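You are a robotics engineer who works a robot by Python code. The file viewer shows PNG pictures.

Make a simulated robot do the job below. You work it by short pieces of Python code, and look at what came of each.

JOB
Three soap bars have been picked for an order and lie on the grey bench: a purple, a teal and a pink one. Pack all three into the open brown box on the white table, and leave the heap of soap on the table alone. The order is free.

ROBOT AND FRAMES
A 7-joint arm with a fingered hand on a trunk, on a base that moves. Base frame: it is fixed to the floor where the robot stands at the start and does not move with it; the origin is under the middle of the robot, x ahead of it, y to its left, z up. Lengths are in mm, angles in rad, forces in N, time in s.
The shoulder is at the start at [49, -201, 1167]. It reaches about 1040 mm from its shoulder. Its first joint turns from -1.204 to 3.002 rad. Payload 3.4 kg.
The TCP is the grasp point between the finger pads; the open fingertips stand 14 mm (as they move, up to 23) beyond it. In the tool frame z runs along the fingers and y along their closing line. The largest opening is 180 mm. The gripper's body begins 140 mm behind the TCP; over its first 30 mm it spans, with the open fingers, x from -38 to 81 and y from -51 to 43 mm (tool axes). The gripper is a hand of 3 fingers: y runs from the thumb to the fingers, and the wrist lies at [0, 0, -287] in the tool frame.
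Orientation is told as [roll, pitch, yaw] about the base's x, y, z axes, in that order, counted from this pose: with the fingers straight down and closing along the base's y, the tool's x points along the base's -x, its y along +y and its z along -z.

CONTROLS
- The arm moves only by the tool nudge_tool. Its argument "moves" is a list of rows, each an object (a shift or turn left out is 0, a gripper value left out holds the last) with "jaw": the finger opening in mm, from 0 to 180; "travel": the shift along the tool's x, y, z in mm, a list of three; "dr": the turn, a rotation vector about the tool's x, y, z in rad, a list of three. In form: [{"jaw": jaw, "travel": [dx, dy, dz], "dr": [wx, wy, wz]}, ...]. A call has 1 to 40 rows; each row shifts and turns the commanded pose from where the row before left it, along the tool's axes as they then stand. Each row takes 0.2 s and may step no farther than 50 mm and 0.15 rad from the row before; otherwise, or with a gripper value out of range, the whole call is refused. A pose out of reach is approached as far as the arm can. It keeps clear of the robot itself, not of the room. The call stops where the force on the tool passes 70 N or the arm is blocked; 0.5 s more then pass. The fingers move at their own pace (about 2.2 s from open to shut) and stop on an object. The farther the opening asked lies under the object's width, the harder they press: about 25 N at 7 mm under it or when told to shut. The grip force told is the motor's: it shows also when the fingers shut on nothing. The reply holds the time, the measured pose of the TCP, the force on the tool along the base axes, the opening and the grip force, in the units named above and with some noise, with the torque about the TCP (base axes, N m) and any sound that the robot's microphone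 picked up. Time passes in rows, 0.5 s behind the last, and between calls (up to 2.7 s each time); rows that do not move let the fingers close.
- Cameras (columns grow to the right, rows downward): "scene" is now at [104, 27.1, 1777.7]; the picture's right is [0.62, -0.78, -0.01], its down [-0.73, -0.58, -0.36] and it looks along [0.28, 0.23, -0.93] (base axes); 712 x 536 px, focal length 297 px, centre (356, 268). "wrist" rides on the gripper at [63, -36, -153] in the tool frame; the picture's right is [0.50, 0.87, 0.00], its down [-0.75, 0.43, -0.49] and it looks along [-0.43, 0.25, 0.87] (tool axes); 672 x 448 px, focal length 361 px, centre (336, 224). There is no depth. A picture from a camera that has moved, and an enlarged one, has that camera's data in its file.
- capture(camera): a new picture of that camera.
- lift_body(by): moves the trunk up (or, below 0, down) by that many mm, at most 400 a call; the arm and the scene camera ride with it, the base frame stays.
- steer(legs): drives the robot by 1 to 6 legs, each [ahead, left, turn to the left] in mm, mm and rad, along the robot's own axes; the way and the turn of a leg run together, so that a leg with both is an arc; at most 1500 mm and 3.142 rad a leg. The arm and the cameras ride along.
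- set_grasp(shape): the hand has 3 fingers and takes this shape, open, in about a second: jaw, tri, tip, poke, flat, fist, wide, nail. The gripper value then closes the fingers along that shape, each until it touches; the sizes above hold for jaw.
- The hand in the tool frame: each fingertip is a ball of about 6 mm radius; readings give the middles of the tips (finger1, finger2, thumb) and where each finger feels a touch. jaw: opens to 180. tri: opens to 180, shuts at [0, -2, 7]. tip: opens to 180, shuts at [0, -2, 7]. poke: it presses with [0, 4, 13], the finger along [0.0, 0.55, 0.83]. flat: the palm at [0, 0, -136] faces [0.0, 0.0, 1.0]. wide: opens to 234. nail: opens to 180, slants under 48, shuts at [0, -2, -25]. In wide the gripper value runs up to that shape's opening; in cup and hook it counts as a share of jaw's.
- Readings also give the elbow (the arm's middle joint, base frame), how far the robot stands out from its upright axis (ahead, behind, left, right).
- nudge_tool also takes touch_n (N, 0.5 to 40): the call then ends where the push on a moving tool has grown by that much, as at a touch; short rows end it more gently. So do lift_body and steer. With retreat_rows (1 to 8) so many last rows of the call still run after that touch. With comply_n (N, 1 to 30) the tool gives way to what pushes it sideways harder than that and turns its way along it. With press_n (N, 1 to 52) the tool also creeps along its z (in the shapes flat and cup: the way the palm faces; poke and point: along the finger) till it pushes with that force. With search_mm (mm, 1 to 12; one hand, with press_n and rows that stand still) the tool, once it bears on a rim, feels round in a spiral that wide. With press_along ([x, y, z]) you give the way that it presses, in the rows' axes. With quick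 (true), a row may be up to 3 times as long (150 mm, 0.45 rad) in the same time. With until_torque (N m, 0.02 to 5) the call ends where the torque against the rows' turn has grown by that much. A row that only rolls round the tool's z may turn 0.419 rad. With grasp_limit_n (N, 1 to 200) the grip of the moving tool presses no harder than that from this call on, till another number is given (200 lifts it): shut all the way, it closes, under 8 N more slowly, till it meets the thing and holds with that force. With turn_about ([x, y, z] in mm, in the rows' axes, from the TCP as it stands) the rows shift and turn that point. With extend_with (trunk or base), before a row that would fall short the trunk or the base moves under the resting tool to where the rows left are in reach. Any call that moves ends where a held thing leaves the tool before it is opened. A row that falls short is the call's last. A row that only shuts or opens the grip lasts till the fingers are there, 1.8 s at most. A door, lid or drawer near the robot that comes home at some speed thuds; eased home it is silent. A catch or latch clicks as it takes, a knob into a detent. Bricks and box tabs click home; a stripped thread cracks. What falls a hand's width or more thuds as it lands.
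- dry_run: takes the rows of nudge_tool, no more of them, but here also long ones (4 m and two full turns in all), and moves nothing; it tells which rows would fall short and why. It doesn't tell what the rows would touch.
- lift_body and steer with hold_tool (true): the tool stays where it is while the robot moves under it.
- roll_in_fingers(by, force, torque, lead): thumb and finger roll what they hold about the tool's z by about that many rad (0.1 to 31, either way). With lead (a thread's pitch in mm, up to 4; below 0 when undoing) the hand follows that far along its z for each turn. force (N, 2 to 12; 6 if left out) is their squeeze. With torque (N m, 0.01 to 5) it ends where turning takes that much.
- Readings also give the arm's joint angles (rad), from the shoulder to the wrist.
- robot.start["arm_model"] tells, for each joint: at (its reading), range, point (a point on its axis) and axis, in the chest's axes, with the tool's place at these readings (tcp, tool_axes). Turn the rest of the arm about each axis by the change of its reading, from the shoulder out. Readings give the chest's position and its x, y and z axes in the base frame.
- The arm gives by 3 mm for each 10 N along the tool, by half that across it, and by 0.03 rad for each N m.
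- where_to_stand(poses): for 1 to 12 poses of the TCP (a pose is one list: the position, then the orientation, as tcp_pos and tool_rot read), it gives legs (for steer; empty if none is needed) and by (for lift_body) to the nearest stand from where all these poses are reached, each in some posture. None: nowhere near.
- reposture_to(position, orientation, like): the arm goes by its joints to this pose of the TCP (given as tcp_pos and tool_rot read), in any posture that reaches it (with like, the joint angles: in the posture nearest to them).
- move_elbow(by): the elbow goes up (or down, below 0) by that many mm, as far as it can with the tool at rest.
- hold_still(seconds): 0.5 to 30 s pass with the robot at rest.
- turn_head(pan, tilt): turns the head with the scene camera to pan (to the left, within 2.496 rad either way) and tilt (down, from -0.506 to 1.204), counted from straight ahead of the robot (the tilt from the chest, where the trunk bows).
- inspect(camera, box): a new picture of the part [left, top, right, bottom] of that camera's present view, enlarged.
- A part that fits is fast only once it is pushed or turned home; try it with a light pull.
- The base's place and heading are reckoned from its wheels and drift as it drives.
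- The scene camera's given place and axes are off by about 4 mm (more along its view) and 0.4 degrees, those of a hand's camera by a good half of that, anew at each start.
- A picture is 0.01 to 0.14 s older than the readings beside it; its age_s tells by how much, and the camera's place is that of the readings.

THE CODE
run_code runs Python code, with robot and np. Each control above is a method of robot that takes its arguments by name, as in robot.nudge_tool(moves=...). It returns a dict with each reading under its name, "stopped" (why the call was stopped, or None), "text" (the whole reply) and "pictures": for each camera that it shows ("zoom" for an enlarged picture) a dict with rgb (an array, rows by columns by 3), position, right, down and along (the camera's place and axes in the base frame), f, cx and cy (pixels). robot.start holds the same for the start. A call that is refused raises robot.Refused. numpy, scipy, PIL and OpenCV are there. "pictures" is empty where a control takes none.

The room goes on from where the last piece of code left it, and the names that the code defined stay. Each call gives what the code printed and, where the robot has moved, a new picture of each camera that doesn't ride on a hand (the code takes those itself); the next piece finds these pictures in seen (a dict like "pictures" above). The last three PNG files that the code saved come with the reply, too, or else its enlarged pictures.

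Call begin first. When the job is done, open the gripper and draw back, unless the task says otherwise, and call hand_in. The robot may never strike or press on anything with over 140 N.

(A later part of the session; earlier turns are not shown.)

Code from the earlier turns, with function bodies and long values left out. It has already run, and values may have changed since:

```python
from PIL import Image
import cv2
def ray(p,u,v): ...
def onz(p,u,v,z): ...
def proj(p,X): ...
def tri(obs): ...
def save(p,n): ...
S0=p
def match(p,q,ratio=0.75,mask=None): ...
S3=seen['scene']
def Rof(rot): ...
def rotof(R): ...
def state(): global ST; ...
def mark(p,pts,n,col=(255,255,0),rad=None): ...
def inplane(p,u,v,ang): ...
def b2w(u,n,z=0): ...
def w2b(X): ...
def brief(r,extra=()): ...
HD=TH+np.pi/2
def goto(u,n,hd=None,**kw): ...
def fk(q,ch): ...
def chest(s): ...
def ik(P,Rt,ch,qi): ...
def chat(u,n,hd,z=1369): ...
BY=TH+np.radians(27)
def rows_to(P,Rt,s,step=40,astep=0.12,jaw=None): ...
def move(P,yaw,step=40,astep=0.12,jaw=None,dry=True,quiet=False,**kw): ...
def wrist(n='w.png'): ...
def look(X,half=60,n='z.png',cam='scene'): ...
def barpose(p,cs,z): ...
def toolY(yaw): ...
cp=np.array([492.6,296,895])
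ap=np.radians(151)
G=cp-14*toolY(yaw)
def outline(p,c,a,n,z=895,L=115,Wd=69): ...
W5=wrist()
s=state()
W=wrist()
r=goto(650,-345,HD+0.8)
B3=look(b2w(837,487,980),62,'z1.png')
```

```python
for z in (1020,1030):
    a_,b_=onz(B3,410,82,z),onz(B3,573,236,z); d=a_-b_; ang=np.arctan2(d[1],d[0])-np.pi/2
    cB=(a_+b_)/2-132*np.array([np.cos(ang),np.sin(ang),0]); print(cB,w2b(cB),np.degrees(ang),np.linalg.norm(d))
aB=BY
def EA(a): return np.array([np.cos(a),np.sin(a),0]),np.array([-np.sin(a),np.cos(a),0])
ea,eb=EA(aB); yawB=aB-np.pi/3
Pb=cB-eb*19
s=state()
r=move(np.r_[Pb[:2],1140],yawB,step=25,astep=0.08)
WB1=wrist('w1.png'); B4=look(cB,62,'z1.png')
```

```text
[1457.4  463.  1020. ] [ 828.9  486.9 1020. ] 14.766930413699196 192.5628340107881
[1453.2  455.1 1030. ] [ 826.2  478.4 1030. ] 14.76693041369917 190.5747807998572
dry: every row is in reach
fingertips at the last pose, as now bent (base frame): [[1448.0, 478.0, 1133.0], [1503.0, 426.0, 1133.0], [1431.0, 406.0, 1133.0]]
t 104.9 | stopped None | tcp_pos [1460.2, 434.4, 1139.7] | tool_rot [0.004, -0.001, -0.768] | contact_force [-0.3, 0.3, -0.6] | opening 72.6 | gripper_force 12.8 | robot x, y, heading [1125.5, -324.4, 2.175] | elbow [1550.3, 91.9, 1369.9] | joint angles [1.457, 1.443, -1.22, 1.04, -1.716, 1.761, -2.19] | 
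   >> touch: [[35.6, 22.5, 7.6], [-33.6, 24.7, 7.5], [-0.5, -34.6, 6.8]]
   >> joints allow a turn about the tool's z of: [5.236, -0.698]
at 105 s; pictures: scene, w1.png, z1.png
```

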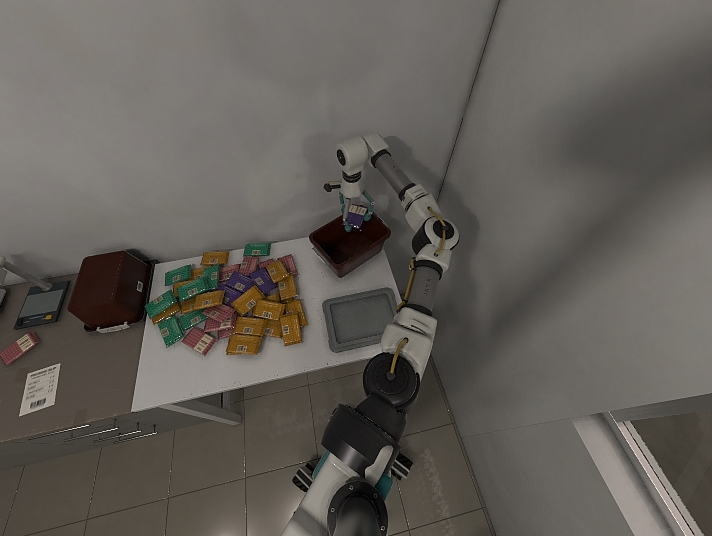

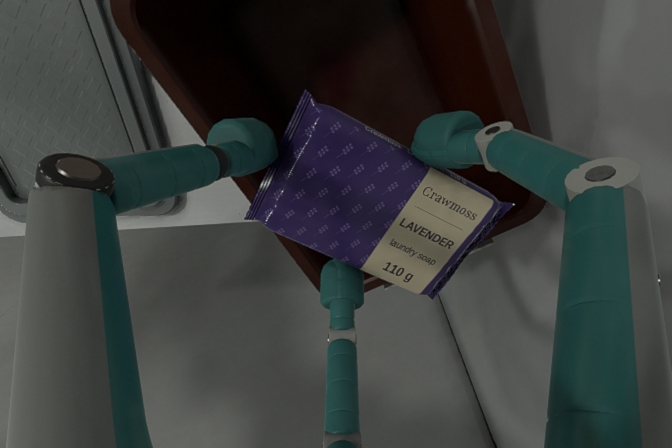

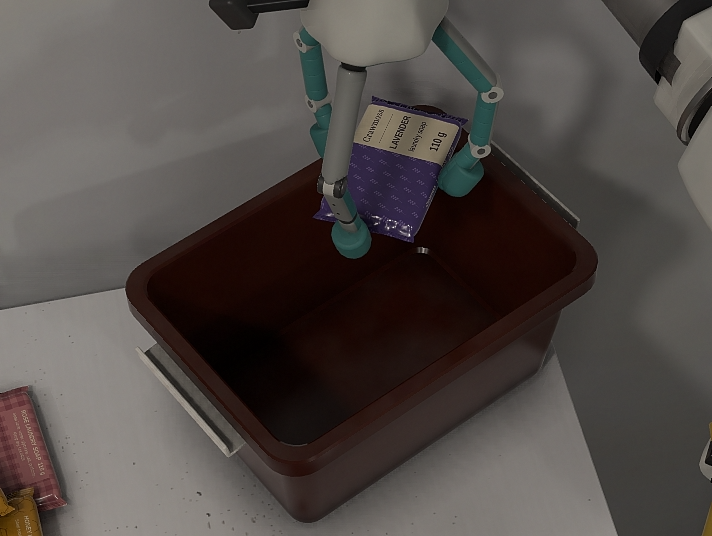

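```python
def bright(im,g=0.5): return (255*(im/255.)**g).astype(np.uint8)
def boxdraw(p,c,a,h,n,L=266,Wd=187,sc=1):
    im=bright(p['rgb']).copy(); im=cv2.resize(im,None,fx=sc,fy=sc,interpolation=cv2.INTER_CUBIC); ea,eb=EA(a); c=np.r_[c[:2],h]
    cs=[c+ea*sx*L/2+eb*sy*Wd/2 for sx,sy in ((1,1),(1,-1),(-1,-1),(-1,1))]
    for i in range(4):
        for t in np.linspace(0,1,25):
            X=cs[i]*(1-t)+cs[(i+1)%4]*t
            if (X-p['position'])@p['along']>10:
                u=proj(p,X)*sc; cv2.circle(im,(int(u[0]),int(u[1])),1,(255,255,0),-1)
    Image.fromarray(im).save(n)
for z in (1015,1025,1035):
    P=np.array([onz(B4,u,v,z) for u,v in [(139,285),(296,454),(585,261)]]); d=P[2]-P[1]; c=(P[0]+P[2])/2
    print(z,'scene',c,np.degrees(np.arctan2(d[1],d[0])),np.linalg.norm(d),np.linalg.norm(P[0]-P[1]))
    print('   wrist outer b',[round((onz(WB1,u,v,z)-c)@eb,1) for u,v in [(113,22),(205,140),(315,288),(491,0),(524,115)]])
    if z==1025: cB=c
boxdraw(WB1,cB,aB,1025,'w1.png',sc=2); boxdraw(B4,cB,aB,1025,'z1.png')
```

```text
1015 scene [1458.9  463.1 1015. ] 16.377279133105556 265.3800321951976 187.68864802146234
   wrist outer b [np.float64(-120.9), np.float64(-120.7), np.float64(-125.0), np.float64(101.3), np.float64(99.2)]
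1025 scene [1456.1  455.6 1025. ] 16.377279133105603 262.65371174938707 185.7604720606912
   wrist outer b [np.float64(-109.8), np.float64(-109.6), np.float64(-113.7), np.float64(104.4), np.float64(102.3)]
1035 scene [1453.2  448.1 1035. ] 16.377279133105574 259.9273913035765 183.83229609992003
   wrist outer b [np.float64(-98.7), np.float64(-98.5), np.float64(-102.5), np.float64(107.4), np.float64(105.4)]
at 105 s; pictures: w1.png, z1.png
```

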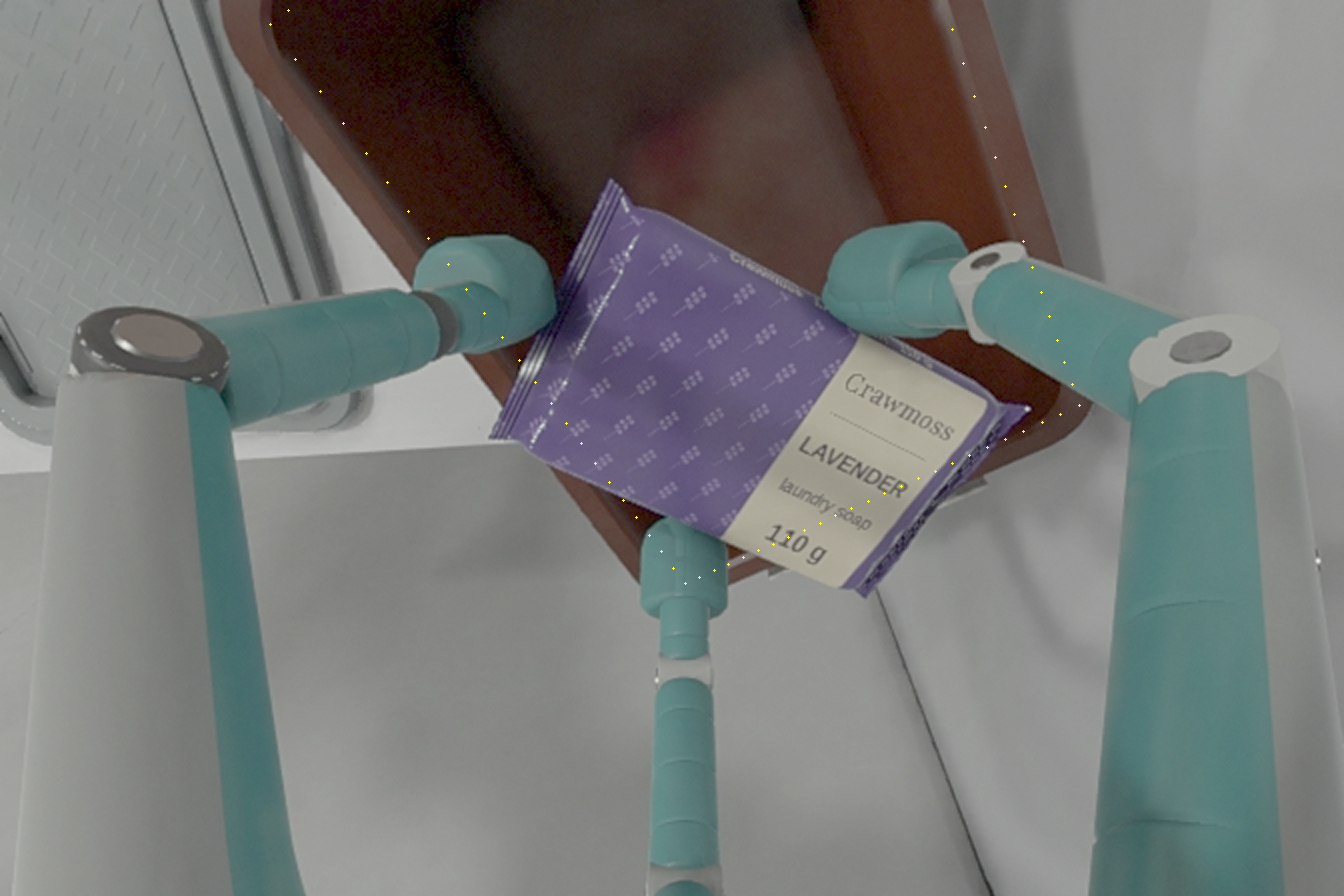

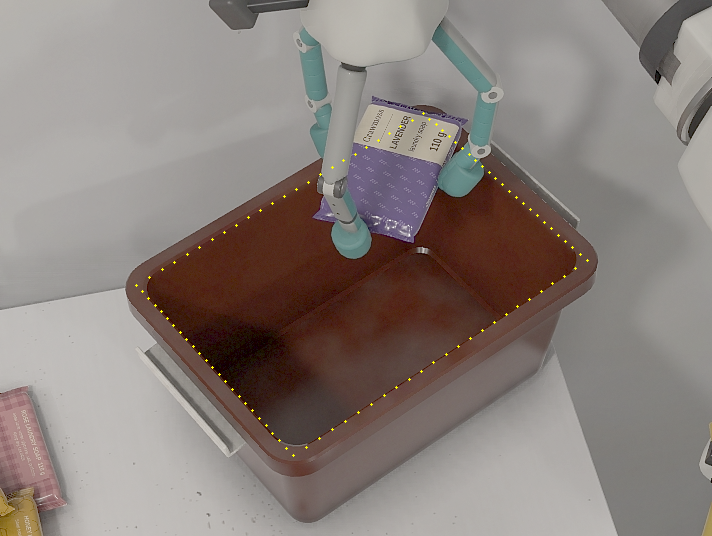

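```python
cB=cB-3.5*eb; Pb=cB-17*eb-5*ea
r=move(np.r_[Pb[:2],1060],yawB,step=20,dry=False)
r=move(np.r_[Pb[:2],965],yawB,step=5,dry=True,touch_n=3)
boxdraw(wrist(),cB,aB,1028,'w.png'); look(cB,62,'z1.png');
```

```text
t 106.8 | stopped None | tcp_pos [1456.7, 434.0, 1059.8] | tool_rot [-0.003, 0.001, -0.767] | contact_force [0.0, -0.2, -0.5] | opening 72.6 | gripper_force 11.5 | robot x, y, heading [1125.5, -324.3, 2.175] | elbow [1550.9, 86.9, 1355.4] | joint angles [1.293, 1.454, -1.276, 1.052, -1.611, 1.566, -2.18] | 
   >> touch: [[34.9, 23.0, 7.2], [-33.6, 24.3, 7.7], [0.0, -34.4, 6.9]]
   >> joints allow a turn about the tool's z of: [5.061, -0.698]
dry: every row is in reach
fingertips at the last pose, as now bent (base frame): [[1443.0, 478.0, 959.0], [1499.0, 426.0, 959.0], [1428.0, 406.0, 959.0]]
t 111.7 | stopped None | tcp_pos [1455.6, 435.3, 963.6] | tool_rot [-0.003, 0.001, -0.767] | contact_force [0.0, 0.3, -0.6] | opening 72.6 | gripper_force 11.5 | robot x, y, heading [1125.5, -324.4, 2.175] | elbow [1541.7, 92.8, 1338.1] | joint angles [1.147, 1.412, -1.379, 0.997, -1.504, 1.339, -2.201] | 
   >> touch: [[35.1, 23.6, 6.5], [-33.9, 24.2, 7.9], [-0.2, -34.5, 6.5]]
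   >> joints allow a turn about the tool's z of: [5.236, -0.698]
at 112 s; pictures: scene, w.png, z1.png
```

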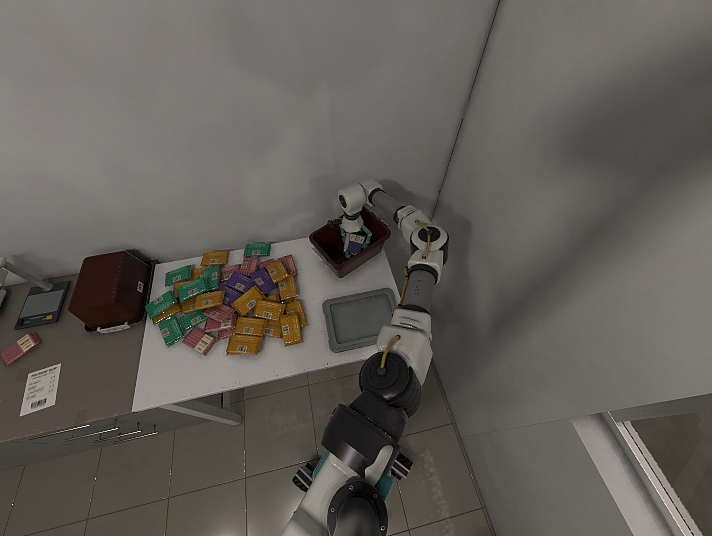

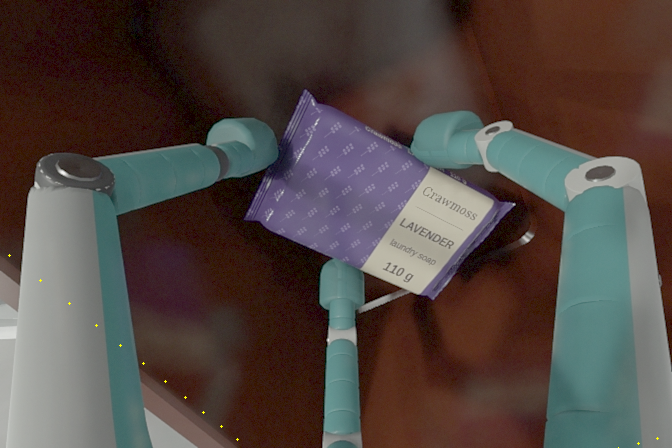

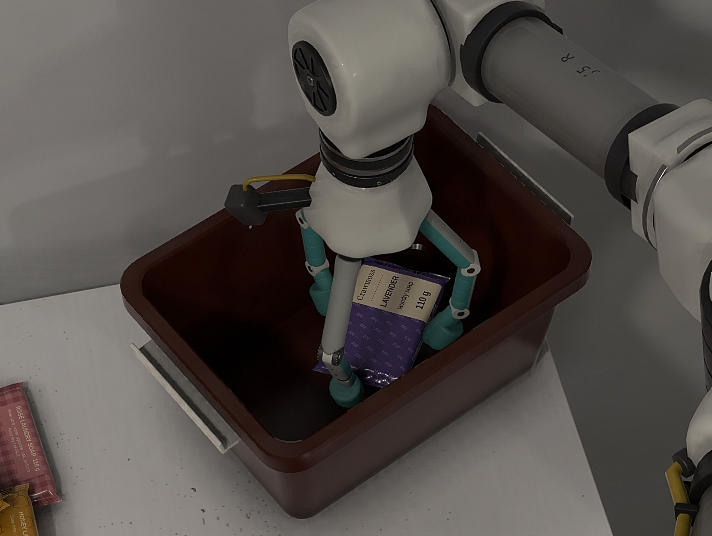

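```python
Wn=robot.capture(camera='wrist')['pictures']['wrist']
for z in (1015,1020,1025,1030):
    print(z,[round((onz(Wn,u,v,z)-cB)@eb,1) for u,v in [(5,276),(222,444)]],[round((onz(WB1,u,v,z)-cB)@eb,1) for u,v in [(145,40),(205,130),(467,5),(502,110)]])
r=move(np.r_[Pb[:2],925],yawB,step=4,dry=False,touch_n=3)
if r['stopped'] is None:
    r=move(np.r_[Pb[:2],890],yawB,step=1.5,dry=False,touch_n=2.5)
print(r['moment'])
boxdraw(wrist(),cB,aB,1028,'w.png'); look(cB,62,'z1.png');
```

```text
1015 [np.float64(-119.6), np.float64(-119.3)] [np.float64(-100.3), np.float64(-105.6), np.float64(96.7), np.float64(95.9)]
1020 [np.float64(-112.7), np.float64(-112.3)] [np.float64(-98.2), np.float64(-103.4), np.float64(95.3), np.float64(94.5)]
1025 [np.float64(-105.8), np.float64(-105.4)] [np.float64(-96.0), np.float64(-101.1), np.float64(93.9), np.float64(93.1)]
1030 [np.float64(-98.8), np.float64(-98.5)] [np.float64(-93.9), np.float64(-98.9), np.float64(92.5), np.float64(91.7)]
t 114.8 | stopped None | tcp_pos [1457.2, 435.2, 926.7] | tool_rot [0.002, 0.002, -0.757] | contact_force [0.3, -0.1, -1.4] | opening 72.7 | gripper_force 12.3 | robot x, y, heading [1125.5, -324.4, 2.175] | elbow [1537.0, 96.4, 1324.2] | joint angles [1.075, 1.384, -1.396, 0.96, -1.464, 1.253, -2.229] | 
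   >> touch: [[34.3, 23.0, 7.5], [-33.5, 23.7, 7.6], [0.2, -35.6, 7.2]]
   >> joints allow a turn about the tool's z of: [5.236, -0.698]
t 117.6 | stopped stopped in row 9: the force on the tool changed by as much as was asked; the commanded pose now lies on the row's line, as far along as the tool got | tcp_pos [1456.8, 435.8, 917.4] | tool_rot [0.002, 0.002, -0.759] | contact_force [-0.1, 0.7, 0.4] | opening 72.0 | gripper_force 11.8 | robot x, y, heading [1125.5, -324.4, 2.175] | elbow [1536.3, 99.2, 1319.6] | joint angles [1.058, 1.375, -1.4, 0.951, -1.459, 1.236, -2.231] | 
   >> touch: [[35.2, 23.2, 6.8], [-34.6, 23.9, 7.1], [0.0, -35.1, 7.6]]
   >> joints allow a turn about the tool's z of: [5.236, -0.698]
   >> stopped in row 9: the force on the tool changed by as much as was asked; the commanded pose now lies on the row's line, as far along as the tool got
[0.0, 0.01, -0.02]
at 118 s; pictures: scene, w.png, z1.png
```

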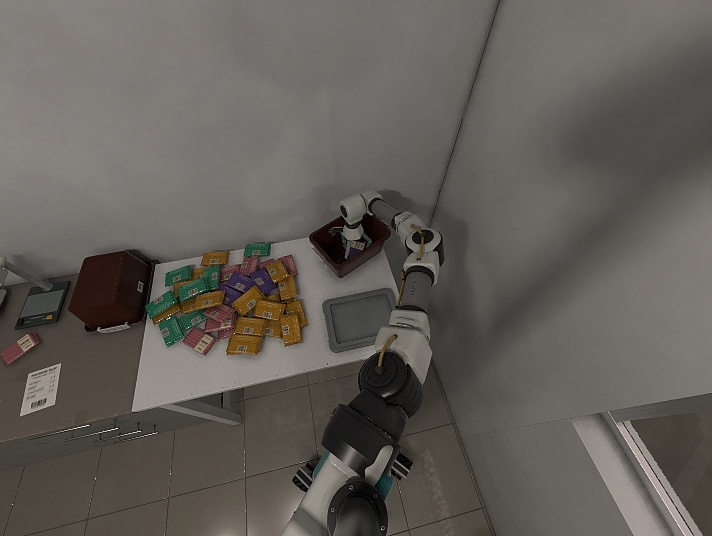

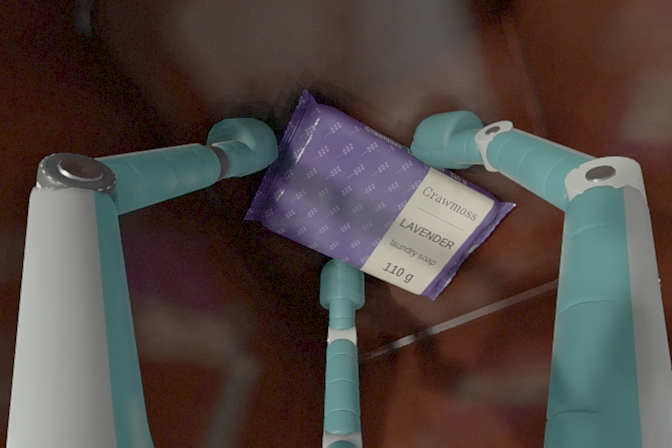

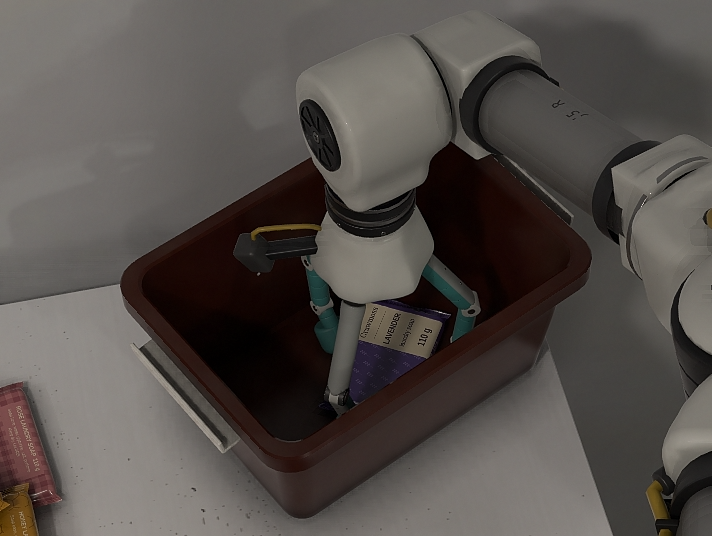

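```python
r=robot.nudge_tool(moves=[{'jaw':96},{},{},{}]); brief(r,('fingertips',))
wrist('w1.png')
r=move(np.r_[Pb[:2],1040],yawB,step=5,dry=False,touch_n=4)
if r['stopped'] is None:
    r=move(np.r_[Pb[:2],1140],yawB,step=25,dry=False)
WB2=wrist(); boxdraw(WB2,cB,aB,1030,'w.png'); B5=look(cB,62,'z1.png');
```

```text
t 119.3 | stopped None | tcp_pos [1456.8, 435.9, 917.3] | tool_rot [0.002, 0.002, -0.759] | contact_force [0.6, 0.6, -0.4] | opening 95.0 | gripper_force 0.1 | robot x, y, heading [1125.5, -324.4, 2.175] | elbow [1536.3, 99.2, 1319.6] | fingertips [[48.1, 27.0, 6.5], [-47.4, 26.7, 6.7], [0.3, -53.8, 6.8]] | 
   >> mean force: [0.1, -0.02, 0.25]
   >> joints allow a turn about the tool's z of: [5.236, -0.698]
t 125.4 | stopped None | tcp_pos [1456.4, 433.8, 1039.7] | tool_rot [0.002, 0.001, -0.767] | contact_force [1.0, -0.2, 0.2] | opening 95.0 | gripper_force 0.0 | robot x, y, heading [1125.5, -324.4, 2.175] | elbow [1550.1, 85.1, 1354.4] | joint angles [1.237, 1.456, -1.279, 1.056, -1.59, 1.508, -2.176] | 
   >> joints allow a turn about the tool's z of: [5.061, -0.698]
t 127.3 | stopped None | tcp_pos [1457.7, 434.9, 1141.8] | tool_rot [0.002, 0.002, -0.769] | contact_force [-0.5, -0.4, 0.0] | opening 95.0 | gripper_force 0.1 | robot x, y, heading [1125.5, -324.4, 2.175] | elbow [1545.9, 88.8, 1369.5] | joint angles [1.405, 1.442, -1.161, 1.044, -1.719, 1.761, -2.189] | 
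   >> joints allow a turn about the tool's z of: [5.236, -0.698]
at 127 s; pictures: scene, w1.png, w.png, z1.png
```

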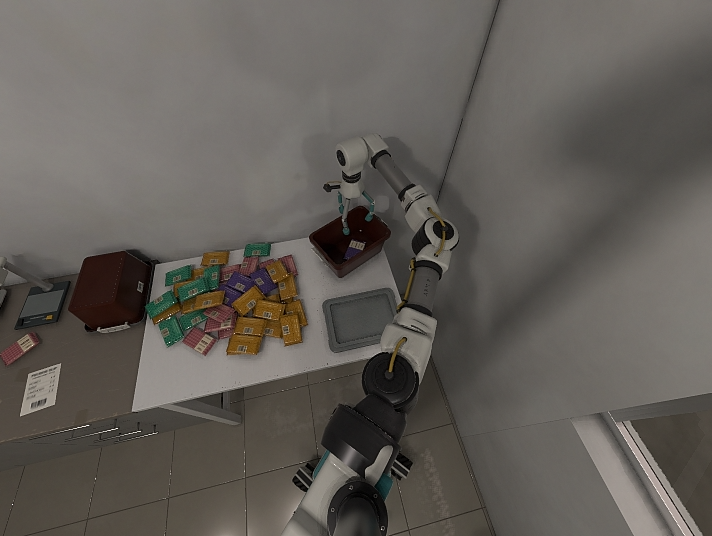

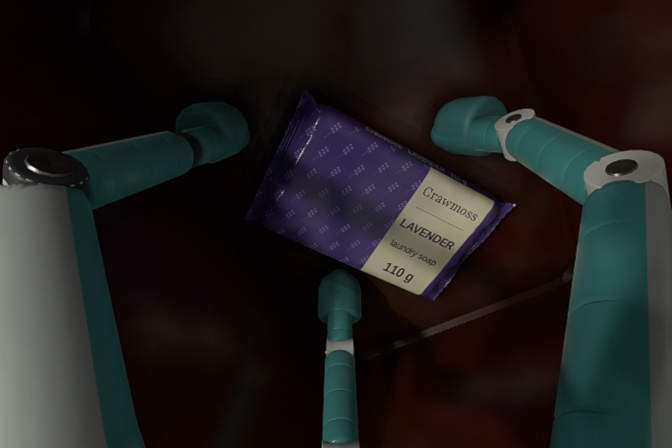

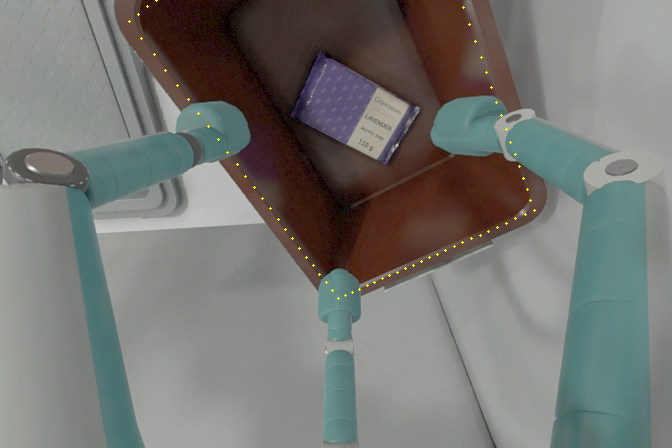

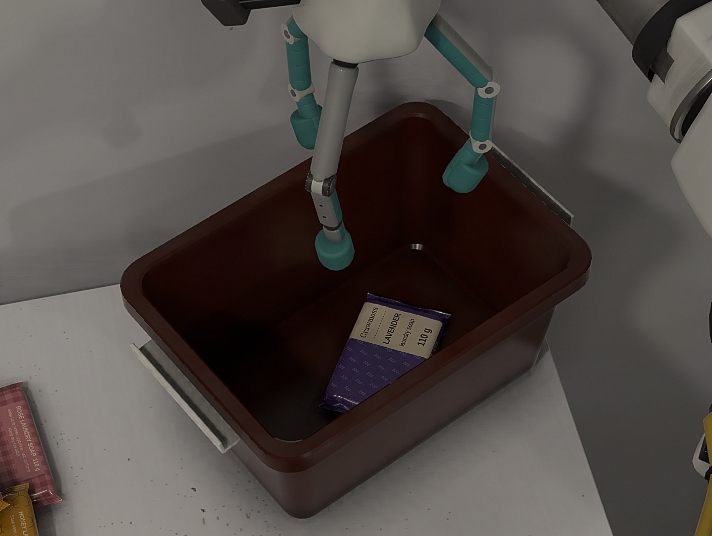

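```python
PbW=Pb.copy(); cBW=cB.copy()
def rel(a,l,z,s=None):
    s=s or state(); x,y,h=s['robot x, y, heading']
    return np.array([x+a*np.cos(h)-l*np.sin(h),y+a*np.sin(h)+l*np.cos(h),z]),h
P_,h=rel(520,-230,1150)
r=move(P_,h+np.pi,step=30,astep=0.1)
r=goto(560,-560,HD+0.5)
r=goto(-600,-520,HD+0.5)
robot.turn_head(pan=-0.5,tilt=1.1)
Z2=look(b2w(-446,400,950),70,'z2.png')
```

```text
dry: every row is in reach
fingertips at the last pose, as now bent (base frame): [[1015.0, 286.0, 1142.0], [1070.0, 208.0, 1142.0], [976.0, 200.0, 1142.0]]
t 132.3 | stopped None | tcp_pos [1020.4, 229.9, 1148.4] | tool_rot [0.001, -0.002, -0.961] | contact_force [0.3, 0.5, 0.0] | opening 95.0 | gripper_force 0.1 | robot x, y, heading [1125.4, -324.3, 2.175] | elbow [1363.5, 186.8, 1352.4] | joint angles [1.459, 0.885, -1.229, 1.665, -1.625, 1.831, -0.82] | 
   >> joints allow a turn about the tool's z of: [3.84, -2.094]
t 135.9 | stopped None | tcp_pos [1062.1, 51.0, 1149.4] | tool_rot [-0.005, -0.005, -1.255] | contact_force [0.4, -0.6, 0.6] | opening 95.0 | gripper_force 0.1 | robot x, y, heading [1002.4, -509.4, 1.878] | elbow [1371.5, -93.9, 1349.6] | 
base in bench frame [ 564.1 -553.5    0. ]
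t 142.5 | stopped None | tcp_pos [-72.3, 307.7, 1148.4] | tool_rot [-0.003, -0.007, -1.253] | contact_force [0.3, -0.2, 0.3] | opening 95.0 | gripper_force 0.0 | robot x, y, heading [-128.4, -251.9, 1.878] | elbow [242.5, 166.6, 1349.6] | 
base in bench frame [-594.9 -512.5    0. ]
at 144 s; pictures: scene, z2.png
```

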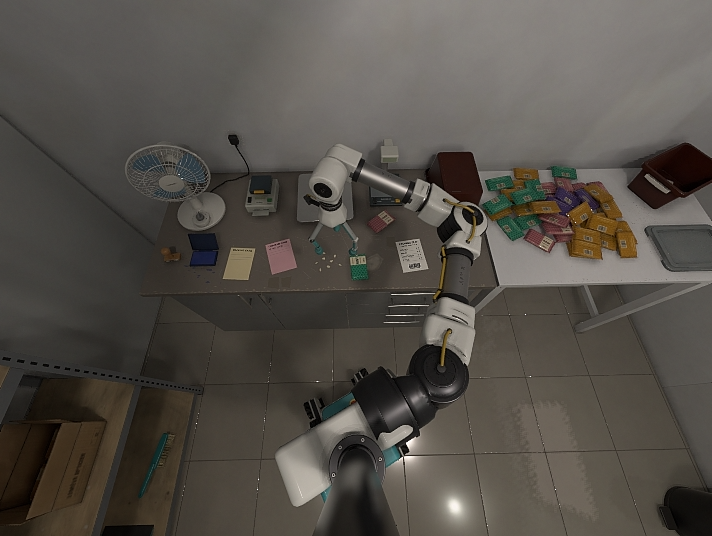

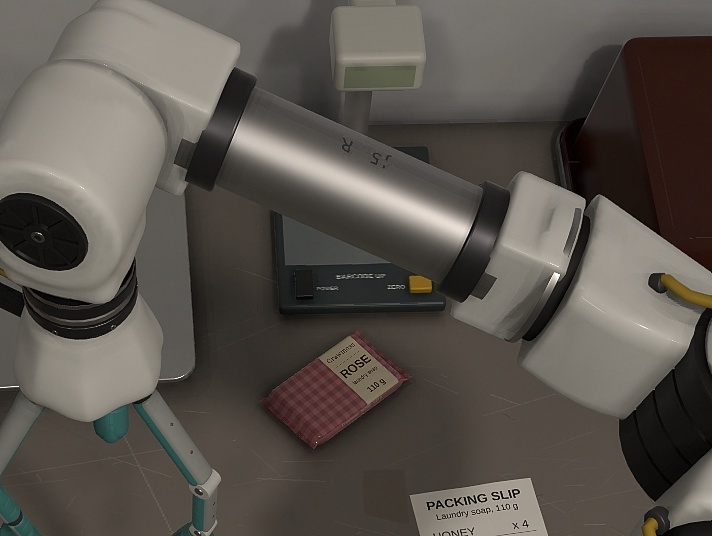

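```python
ck,ak,L=barpose(Z2,[(263,403),(358,331),(411,378),(314,448)],897); print(ck,w2b(ck),np.degrees(ak),L)
print('scanner edge',w2b(onz(Z2,280,314,890)),w2b(onz(Z2,444,309,890)),'scale',w2b(onz(Z2,196,370,895)))
print('bench edge',w2b(onz(seen['scene'],300,293,888)),w2b(onz(seen['scene'],490,287,888)))
# scanner head, from the first two views (before any driving)
Xh,e=tri([(S0,193,187),(S3,241,203)]); print('head',w2b(Xh),e)
Xh,e=tri([(S0,193,187),(Z2,379,78)]); print('head',w2b(Xh),e)
s=state()
for yaw in (ak-np.pi/2,ak+np.pi/2):
    ch=chat(-600,-430,HD+0.5,1367)
    for z in (1050,903):
        q,e=ik(np.r_[ck[:2],z],Rof([0,0,yaw]),ch,np.array(s['joint angles'])*[1,1,1,1,1,1,0]); print(round(yaw,2),z,np.round(q,2).tolist(),round(e,1),w2b(fk(q,ch)[2][3]))
```

```text
[154.9 535.  897. ] [-464.1  313.6  897. ] 29.991300253896917 [115.9  67.8 113.9  63.4]
scanner edge [-511.5  401.6  890. ] [-362.7  406.6  890. ] scale [-587.4  336.3  895. ]
bench edge [-799.5  -23.8  888. ] [-41.2  -0.7 888. ]
head [-429.7  504.9 1082.3] [2.1, 1.7]
head [-433.9  511.7 1066. ] [1.3, 3.9]
-1.05 1050 [1.36, 1.05, -1.3, 1.07, -1.7, 1.6, -1.77] 0.0 [-260.6   20.3 1331.9]
-1.05 903 [1.14, 0.97, -1.32, 0.94, -1.7, 1.34, -1.82] 0.1 [-280.7   19.3 1275.2]
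2.09 1050 [1.31, 1.04, -1.22, 1.07, -1.74, 1.62, 1.36] 0.0 [-261.6   19.9 1324.1]
2.09 903 [1.1, 0.96, -1.25, 0.94, -1.74, 1.36, 1.31] 0.0 [-280.8   17.4 1268.2]
at 144 s; pictures: scene
```

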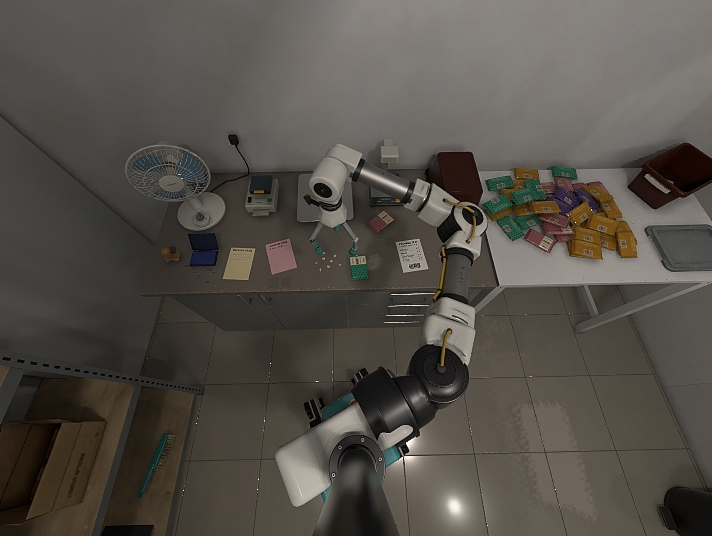

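```python
r=goto(-600,-440,HD+0.5)
yaw=ak-np.pi/2; G=ck-16*toolY(yaw)
r=move(np.r_[G[:2],1100],yaw,step=30,jaw=114)
r=move(np.r_[G[:2],1000],yaw,step=20,dry=False)
W1=wrist('w1.png')
r=move(np.r_[G[:2],950],yaw,step=15,dry=False)
W2=wrist(); outline(W2,ck,ak,'w2.png',z=897)
```

```text
t 146.7 | stopped None | tcp_pos [-55.5, 385.5, 1148.0] | tool_rot [-0.01, -0.006, -1.255] | contact_force [-0.6, -0.1, -0.5] | opening 95.0 | gripper_force 0.0 | robot x, y, heading [-118.8, -179.3, 1.884] | elbow [244.5, 241.5, 1351.5] | 
base in bench frame [-599.1 -439.3    0. ]
dry: every row is in reach
fingertips at the last pose, as now bent (base frame): [[141.0, 582.0, 1093.0], [189.0, 500.0, 1093.0], [95.0, 500.0, 1093.0]]
t 149.7 | stopped None | tcp_pos [134.6, 524.7, 1102.1] | tool_rot [0.007, -0.005, -1.047] | contact_force [0.0, 0.4, -0.2] | opening 112.8 | gripper_force 0.1 | robot x, y, heading [-119.3, -179.0, 1.884] | elbow [298.6, 204.0, 1345.9] | joint angles [1.412, 1.04, -1.234, 1.138, -1.735, 1.716, -1.712] | 
   >> joints allow a turn about the tool's z of: [4.712, -1.222]
t 152.3 | stopped None | tcp_pos [132.9, 523.5, 1003.4] | tool_rot [0.004, 0.002, -1.048] | contact_force [-0.3, -0.1, 0.9] | opening 112.8 | gripper_force 0.2 | robot x, y, heading [-118.2, -177.5, 1.884] | elbow [295.1, 201.9, 1309.7] | joint angles [1.258, 1.028, -1.257, 1.141, -1.744, 1.538, -1.691] | 
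   >> joints allow a turn about the tool's z of: [4.712, -1.222]
t 154.2 | stopped None | tcp_pos [139.5, 526.8, 951.2] | tool_rot [0.0, -0.003, -1.038] | contact_force [0.6, 0.4, 0.2] | opening 112.8 | gripper_force 0.3 | robot x, y, heading [-119.1, -180.3, 1.885] | elbow [289.0, 207.0, 1290.8] | joint angles [1.187, 0.998, -1.267, 1.075, -1.745, 1.452, -1.735] | 
   >> joints allow a turn about the tool's z of: [4.712, -1.222]
at 154 s; pictures: scene, w1.png, w.png, w2.png
```

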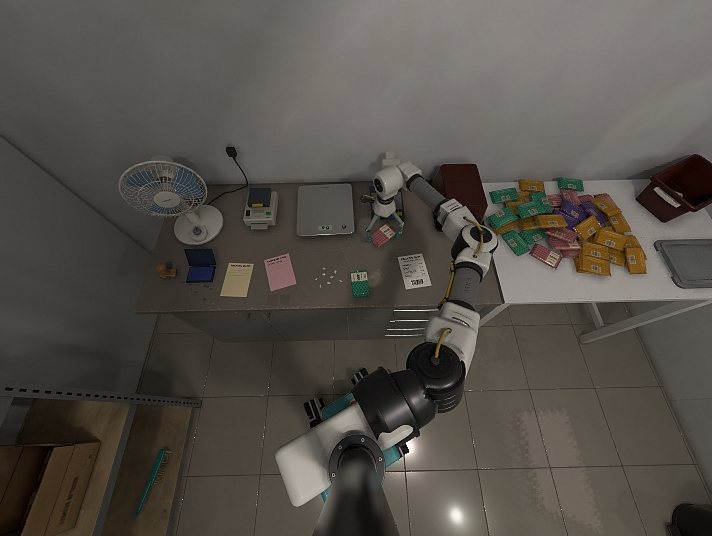

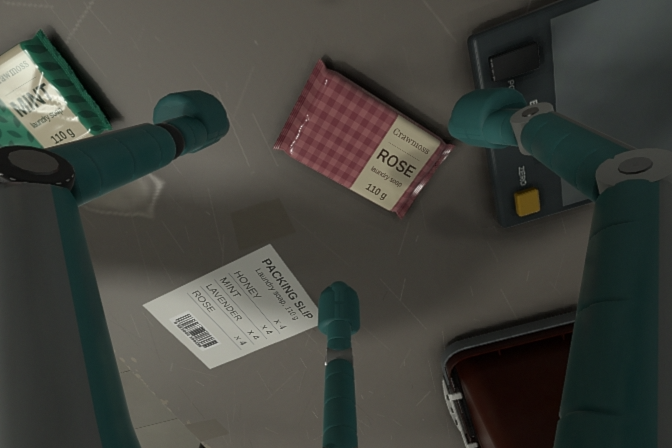

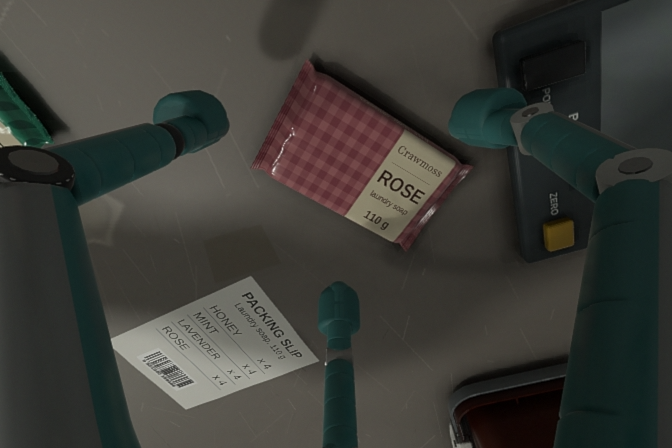

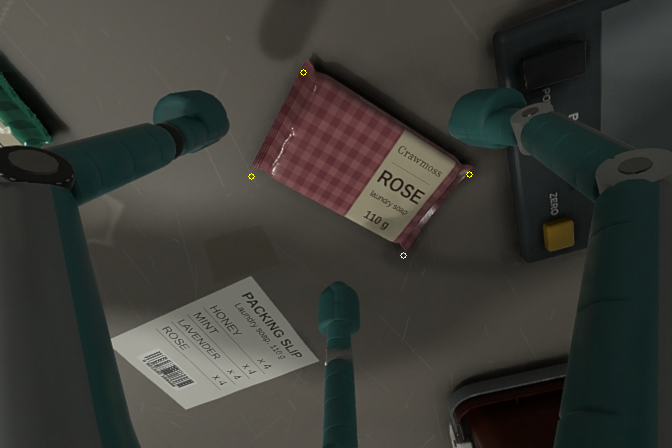

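```python
ck,ak,L=barpose(W2,[(308,60),(473,166),(407,250),(251,166)],897); print(ck,np.degrees(ak),L)
for i in range(3):
    s=robot.hold_still(seconds=1.0); print(s['tcp_pos'],s['robot x, y, heading'])
yaw=ak-np.pi/2; G=ck-16*toolY(yaw)
r=move(np.r_[G[:2],930],yaw,step=8,dry=False)
s=state(); print(s['tcp_pos'],G)
W2=wrist(); outline(W2,ck,ak,'w.png',z=897,L=114,Wd=68)
print('scanner edge',w2b(onz(W2,495,40,900)),'finger1',w2b(np.array(s['tcp_pos'])+Rof(s['tool_rot'])@s['fingertips'][0]))
```

```text
[150.6 539.1 897. ] 29.2488797963732 [113.7  69.7 117.2  69.1]
[139.2, 526.9, 951.2] [-119.1, -180.3, 1.885]
[139.3, 526.8, 951.2] [-119.1, -180.3, 1.885]
[139.2, 526.8, 951.2] [-119.1, -180.3, 1.885]
t 159.6 | stopped None | tcp_pos [137.9, 531.7, 930.0] | tool_rot [0.001, 0.002, -1.055] | contact_force [-1.0, 0.4, -0.2] | opening 112.8 | gripper_force 0.0 | robot x, y, heading [-119.1, -180.3, 1.885] | elbow [283.3, 207.3, 1284.8] | joint angles [1.161, 0.972, -1.271, 1.031, -1.751, 1.412, -1.737] | 
   >> joints allow a turn about the tool's z of: [4.712, -1.222]
[137.8, 531.8, 930.1] [136.6 531.3 897. ]
scanner edge [-518.2  396.8  900. ] finger1 [-492.1  368.9  923.6]
at 160 s; pictures: scene, w.png
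```

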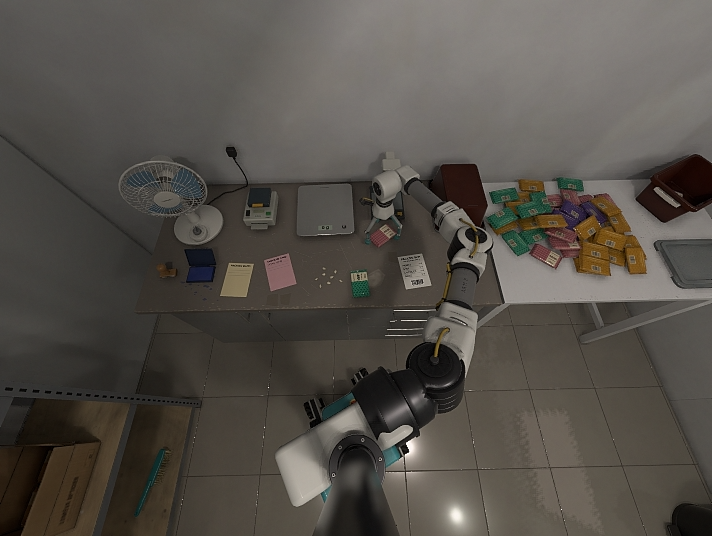

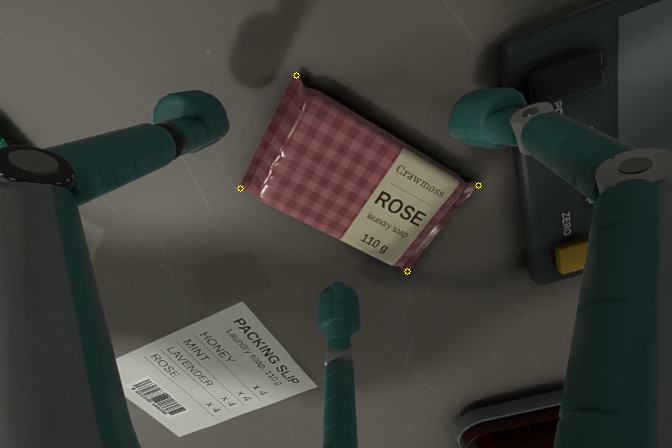

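```python
def pick(G,yaw):
    r=move(np.r_[G[:2],912],yaw,dry=False,step=4,touch_n=3)
    if r['stopped']: print('early touch'); return False
    r=move(np.r_[G[:2],892],yaw,dry=False,step=1.5,touch_n=3)
    if not r['stopped'] or r['tcp_pos'][2]>910: print('odd'); return False
    r=robot.nudge_tool(moves=[{'travel':[0,0,-1.5]},{'jaw':98},{}])
    r=robot.nudge_tool(moves=[{'jaw':60}]+[{}]*5,grasp_limit_n=12); brief(r,('fingertips',))
    wrist('w1.png')
    r=robot.nudge_tool(moves=[{'travel':[0,0,-5]}]*5+[{}]*3); brief(r,('fingertips',))
    return r['stopped'] is None and r['opening']>68
ok=pick(G,yaw); print(ok); wrist('w2.png');
```

```text
t 162.0 | stopped None | tcp_pos [136.9, 530.3, 911.4] | tool_rot [-0.001, 0.001, -1.066] | contact_force [0.1, 1.0, -0.3] | opening 112.8 | gripper_force 0.0 | robot x, y, heading [-119.1, -180.3, 1.885] | elbow [282.9, 209.9, 1275.8] | joint angles [1.136, 0.958, -1.272, 1.009, -1.751, 1.382, -1.737] | 
   >> joints allow a turn about the tool's z of: [4.712, -1.222]
t 164.9 | stopped stopped in row 9: the force on the tool changed by as much as was asked; the commanded pose now lies on the row's line, as far along as the tool got | tcp_pos [136.4, 532.2, 902.1] | tool_rot [0.001, -0.001, -1.066] | contact_force [0.4, 0.1, 0.0] | opening 113.1 | gripper_force 0.1 | robot x, y, heading [-119.1, -180.4, 1.885] | elbow [279.2, 211.1, 1270.2] | joint angles [1.126, 0.949, -1.274, 0.993, -1.752, 1.367, -1.742] | 
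   >> touch: [-, [-56.2, 31.5, 13.8], -]
   >> joints allow a turn about the tool's z of: [4.712, -1.222]
   >> stopped in row 9: the force on the tool changed by as much as was asked; the commanded pose now lies on the row's line, as far along as the tool got
t 168.0 | stopped None | tcp_pos [136.8, 531.4, 903.2] | tool_rot [-0.001, -0.001, -1.066] | contact_force [0.2, -0.8, 0.1] | opening 72.5 | gripper_force 11.8 | robot x, y, heading [-119.1, -180.3, 1.885] | elbow [276.9, 206.8, 1271.2] | fingertips [[37.7, 21.2, 7.2], [-38.5, 22.3, 7.5], [0.1, -40.3, 5.8]] | 
   >> mean force: [-0.04, -0.1, 0.2]
   >> touch: [[34.5, 21.8, 6.7], [-35.3, 21.7, 6.8], [-0.1, -36.7, 5.6]]
   >> joints allow a turn about the tool's z of: [4.712, -1.222]
t 169.8 | stopped None | tcp_pos [135.7, 531.6, 927.8] | tool_rot [-0.002, 0.003, -1.066] | contact_force [0.2, -0.3, -0.8] | opening 72.5 | gripper_force 12.4 | robot x, y, heading [-119.1, -180.3, 1.885] | elbow [284.1, 208.8, 1281.7] | fingertips [[36.8, 23.3, 7.5], [-38.9, 22.8, 6.7], [0.1, -39.2, 6.0]] | 
   >> mean force: [-0.01, 0.03, -1.16]
   >> touch: [[32.4, 23.0, 7.6], [-36.6, 24.0, 6.5], [-0.2, -34.6, 5.9]]
   >> joints allow a turn about the tool's z of: [4.712, -1.222]
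True
at 170 s; pictures: scene, w1.png, w2.png
```

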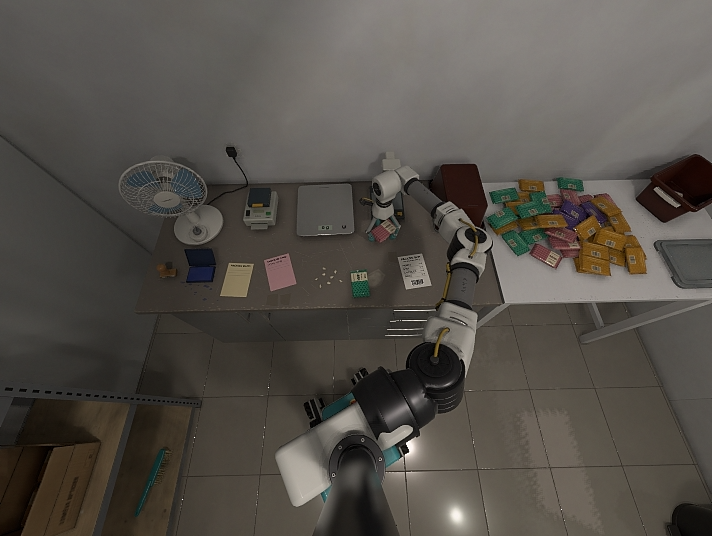

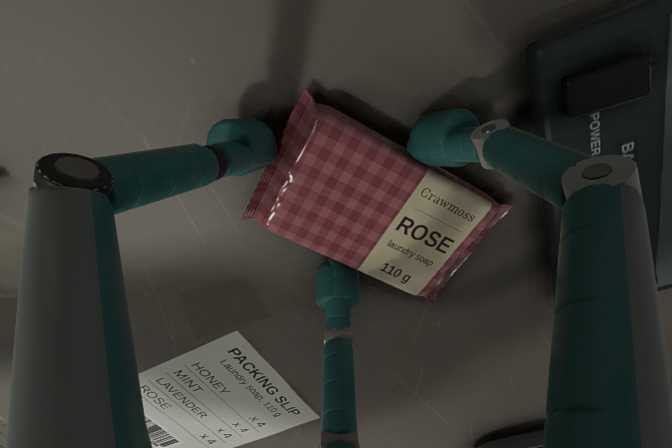

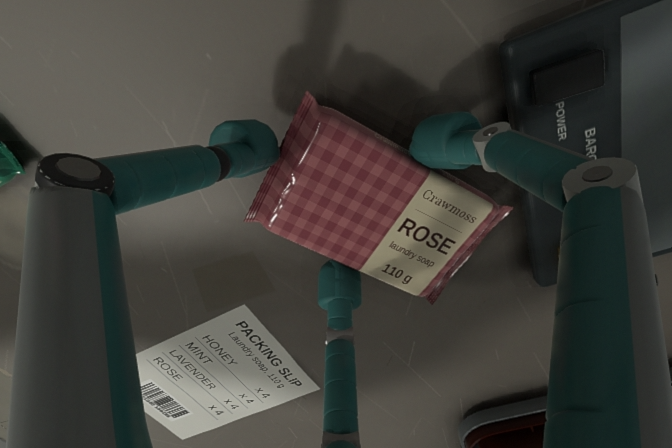

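```python
def held(r): 
    assert r['stopped'] is None and r['opening']>68 and r['gripper_force']>8, 'check hold'
r=move(np.r_[G[:2],1000],yaw,dry=False,step=20,quiet=True); held(r)
P_,h=rel(520,-300,1130)
r=move(P_,h+np.pi,step=25,astep=0.1); held(r)
r=goto(-600,-540,HD+0.5); held(r)
r=goto(600,-540,HD+0.8); held(r)
r=goto(650,-345,HD+0.8); held(r)
robot.turn_head(pan=-1.0,tilt=1.0)
B3=look(cBW,70,'z1.png'); boxdraw(B3,cBW,aB,1030,'z1.png'); wrist('w.png');
```

```text
dry: every row is in reach
fingertips at the last pose, as now bent (base frame): [[15.0, 449.0, 1124.0], [40.0, 377.0, 1124.0], [-32.0, 394.0, 1125.0]]
t 175.2 | stopped None | tcp_pos [5.1, 406.1, 1131.1] | tool_rot [0.001, 0.007, -1.255] | contact_force [0.0, 0.6, -1.1] | opening 71.5 | gripper_force 12.0 | robot x, y, heading [-119.1, -180.4, 1.885] | elbow [293.7, 211.5, 1339.8] | joint angles [1.384, 1.016, -1.175, 1.644, -1.665, 1.806, -0.981] | 
   >> touch: [[33.6, 22.9, 7.5], [-35.3, 23.9, 6.7], [0.2, -33.9, 7.0]]
   >> joints allow a turn about the tool's z of: [4.014, -1.92]
t 177.8 | stopped None | tcp_pos [-16.2, 306.7, 1131.5] | tool_rot [0.006, 0.003, -1.257] | contact_force [-0.2, 0.3, -1.3] | opening 71.1 | gripper_force 11.9 | robot x, y, heading [-136.9, -275.5, 1.882] | elbow [275.2, 110.4, 1337.4] | 
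   >> touch: [[33.7, 24.3, 7.2], [-35.3, 24.4, 7.3], [0.1, -33.4, 7.6]]
base in bench frame [-598.8 -537.2    0. ]
t 186.3 | stopped None | tcp_pos [993.5, 91.1, 1130.8] | tool_rot [0.006, 0.001, -0.948] | contact_force [0.4, -0.2, -0.1] | opening 71.2 | gripper_force 11.8 | robot x, y, heading [1052.8, -498.0, 2.179] | elbow [1330.1, -2.5, 1341.2] | 
   >> touch: [[34.5, 22.4, 7.4], [-35.6, 23.7, 7.1], [0.0, -34.8, 7.2]]
base in bench frame [ 611.5 -532.9    0. ]
t 189.3 | stopped None | tcp_pos [1062.6, 271.2, 1132.3] | tool_rot [0.006, 0.003, -0.947] | contact_force [-0.8, -0.7, -0.9] | opening 71.0 | gripper_force 12.1 | robot x, y, heading [1121.4, -318.6, 2.184] | elbow [1399.2, 179.5, 1340.2] | 
   >> touch: [[34.0, 23.1, 7.1], [-35.3, 23.6, 6.8], [0.2, -34.3, 7.5]]
base in bench frame [ 645.2 -343.8    0. ]
at 191 s; pictures: scene, z1.png, w.png
```

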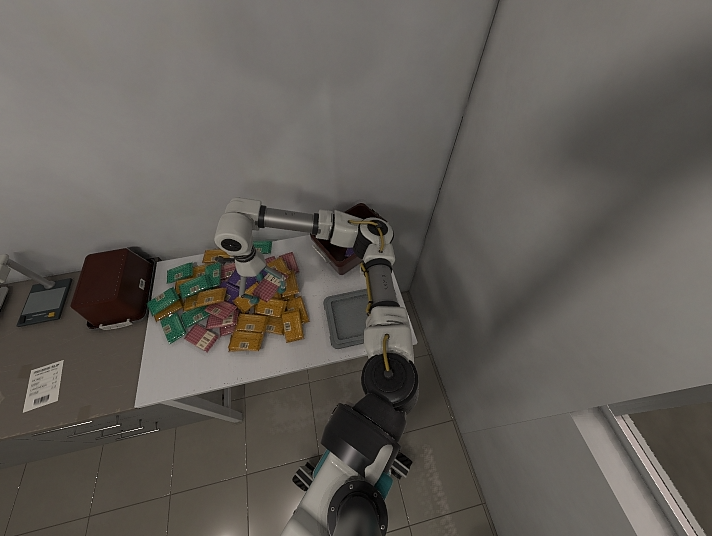

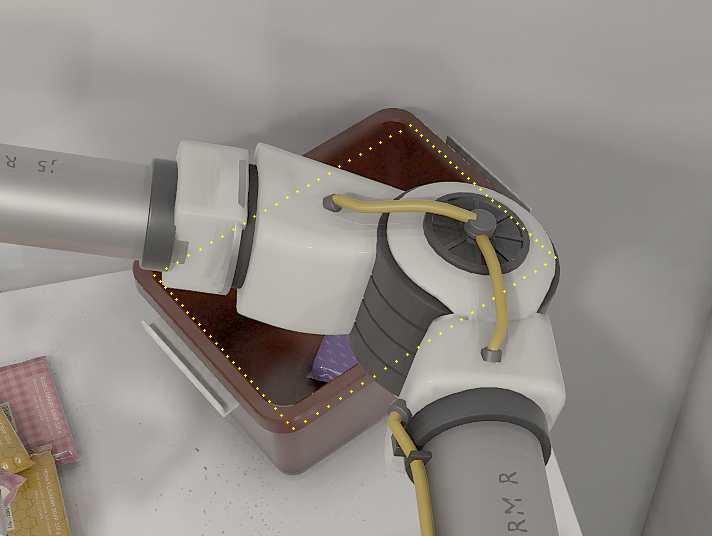

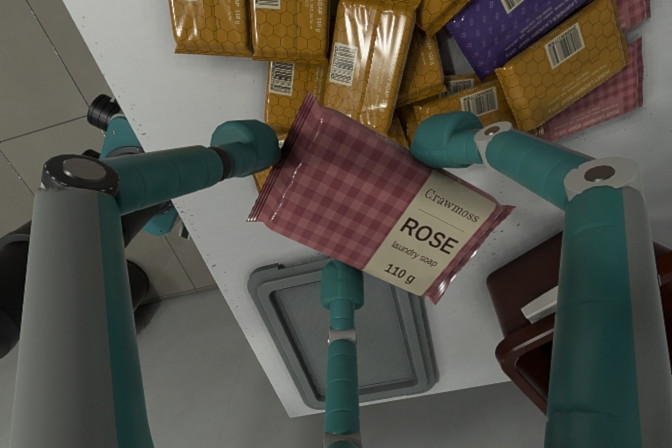

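```python
r=move(np.r_[PbW[:2]+[-8,12],1140],yawB,step=25,astep=0.08); held(r)
WB1=wrist(); boxdraw(WB1,cBW,aB,1030,'w.png'); B4=look(cBW,62,'z1.png')
```

```text
dry: every row is in reach
fingertips at the last pose, as now bent (base frame): [[1441.0, 491.0, 1135.0], [1496.0, 440.0, 1135.0], [1426.0, 421.0, 1135.0]]
t 195.2 | stopped None | tcp_pos [1451.7, 448.8, 1141.9] | tool_rot [0.003, -0.003, -0.767] | contact_force [-0.2, -0.4, -1.9] | opening 71.1 | gripper_force 12.3 | robot x, y, heading [1121.3, -318.6, 2.184] | elbow [1536.6, 102.4, 1364.2] | joint angles [1.347, 1.419, -1.065, 0.99, -1.766, 1.784, -2.218] | 
   >> touch: [[33.8, 22.8, 7.0], [-35.1, 24.1, 7.5], [-0.2, -34.7, 7.7]]
   >> joints allow a turn about the tool's z of: [5.236, -0.698]
at 195 s; pictures: scene, w.png, z1.png
```

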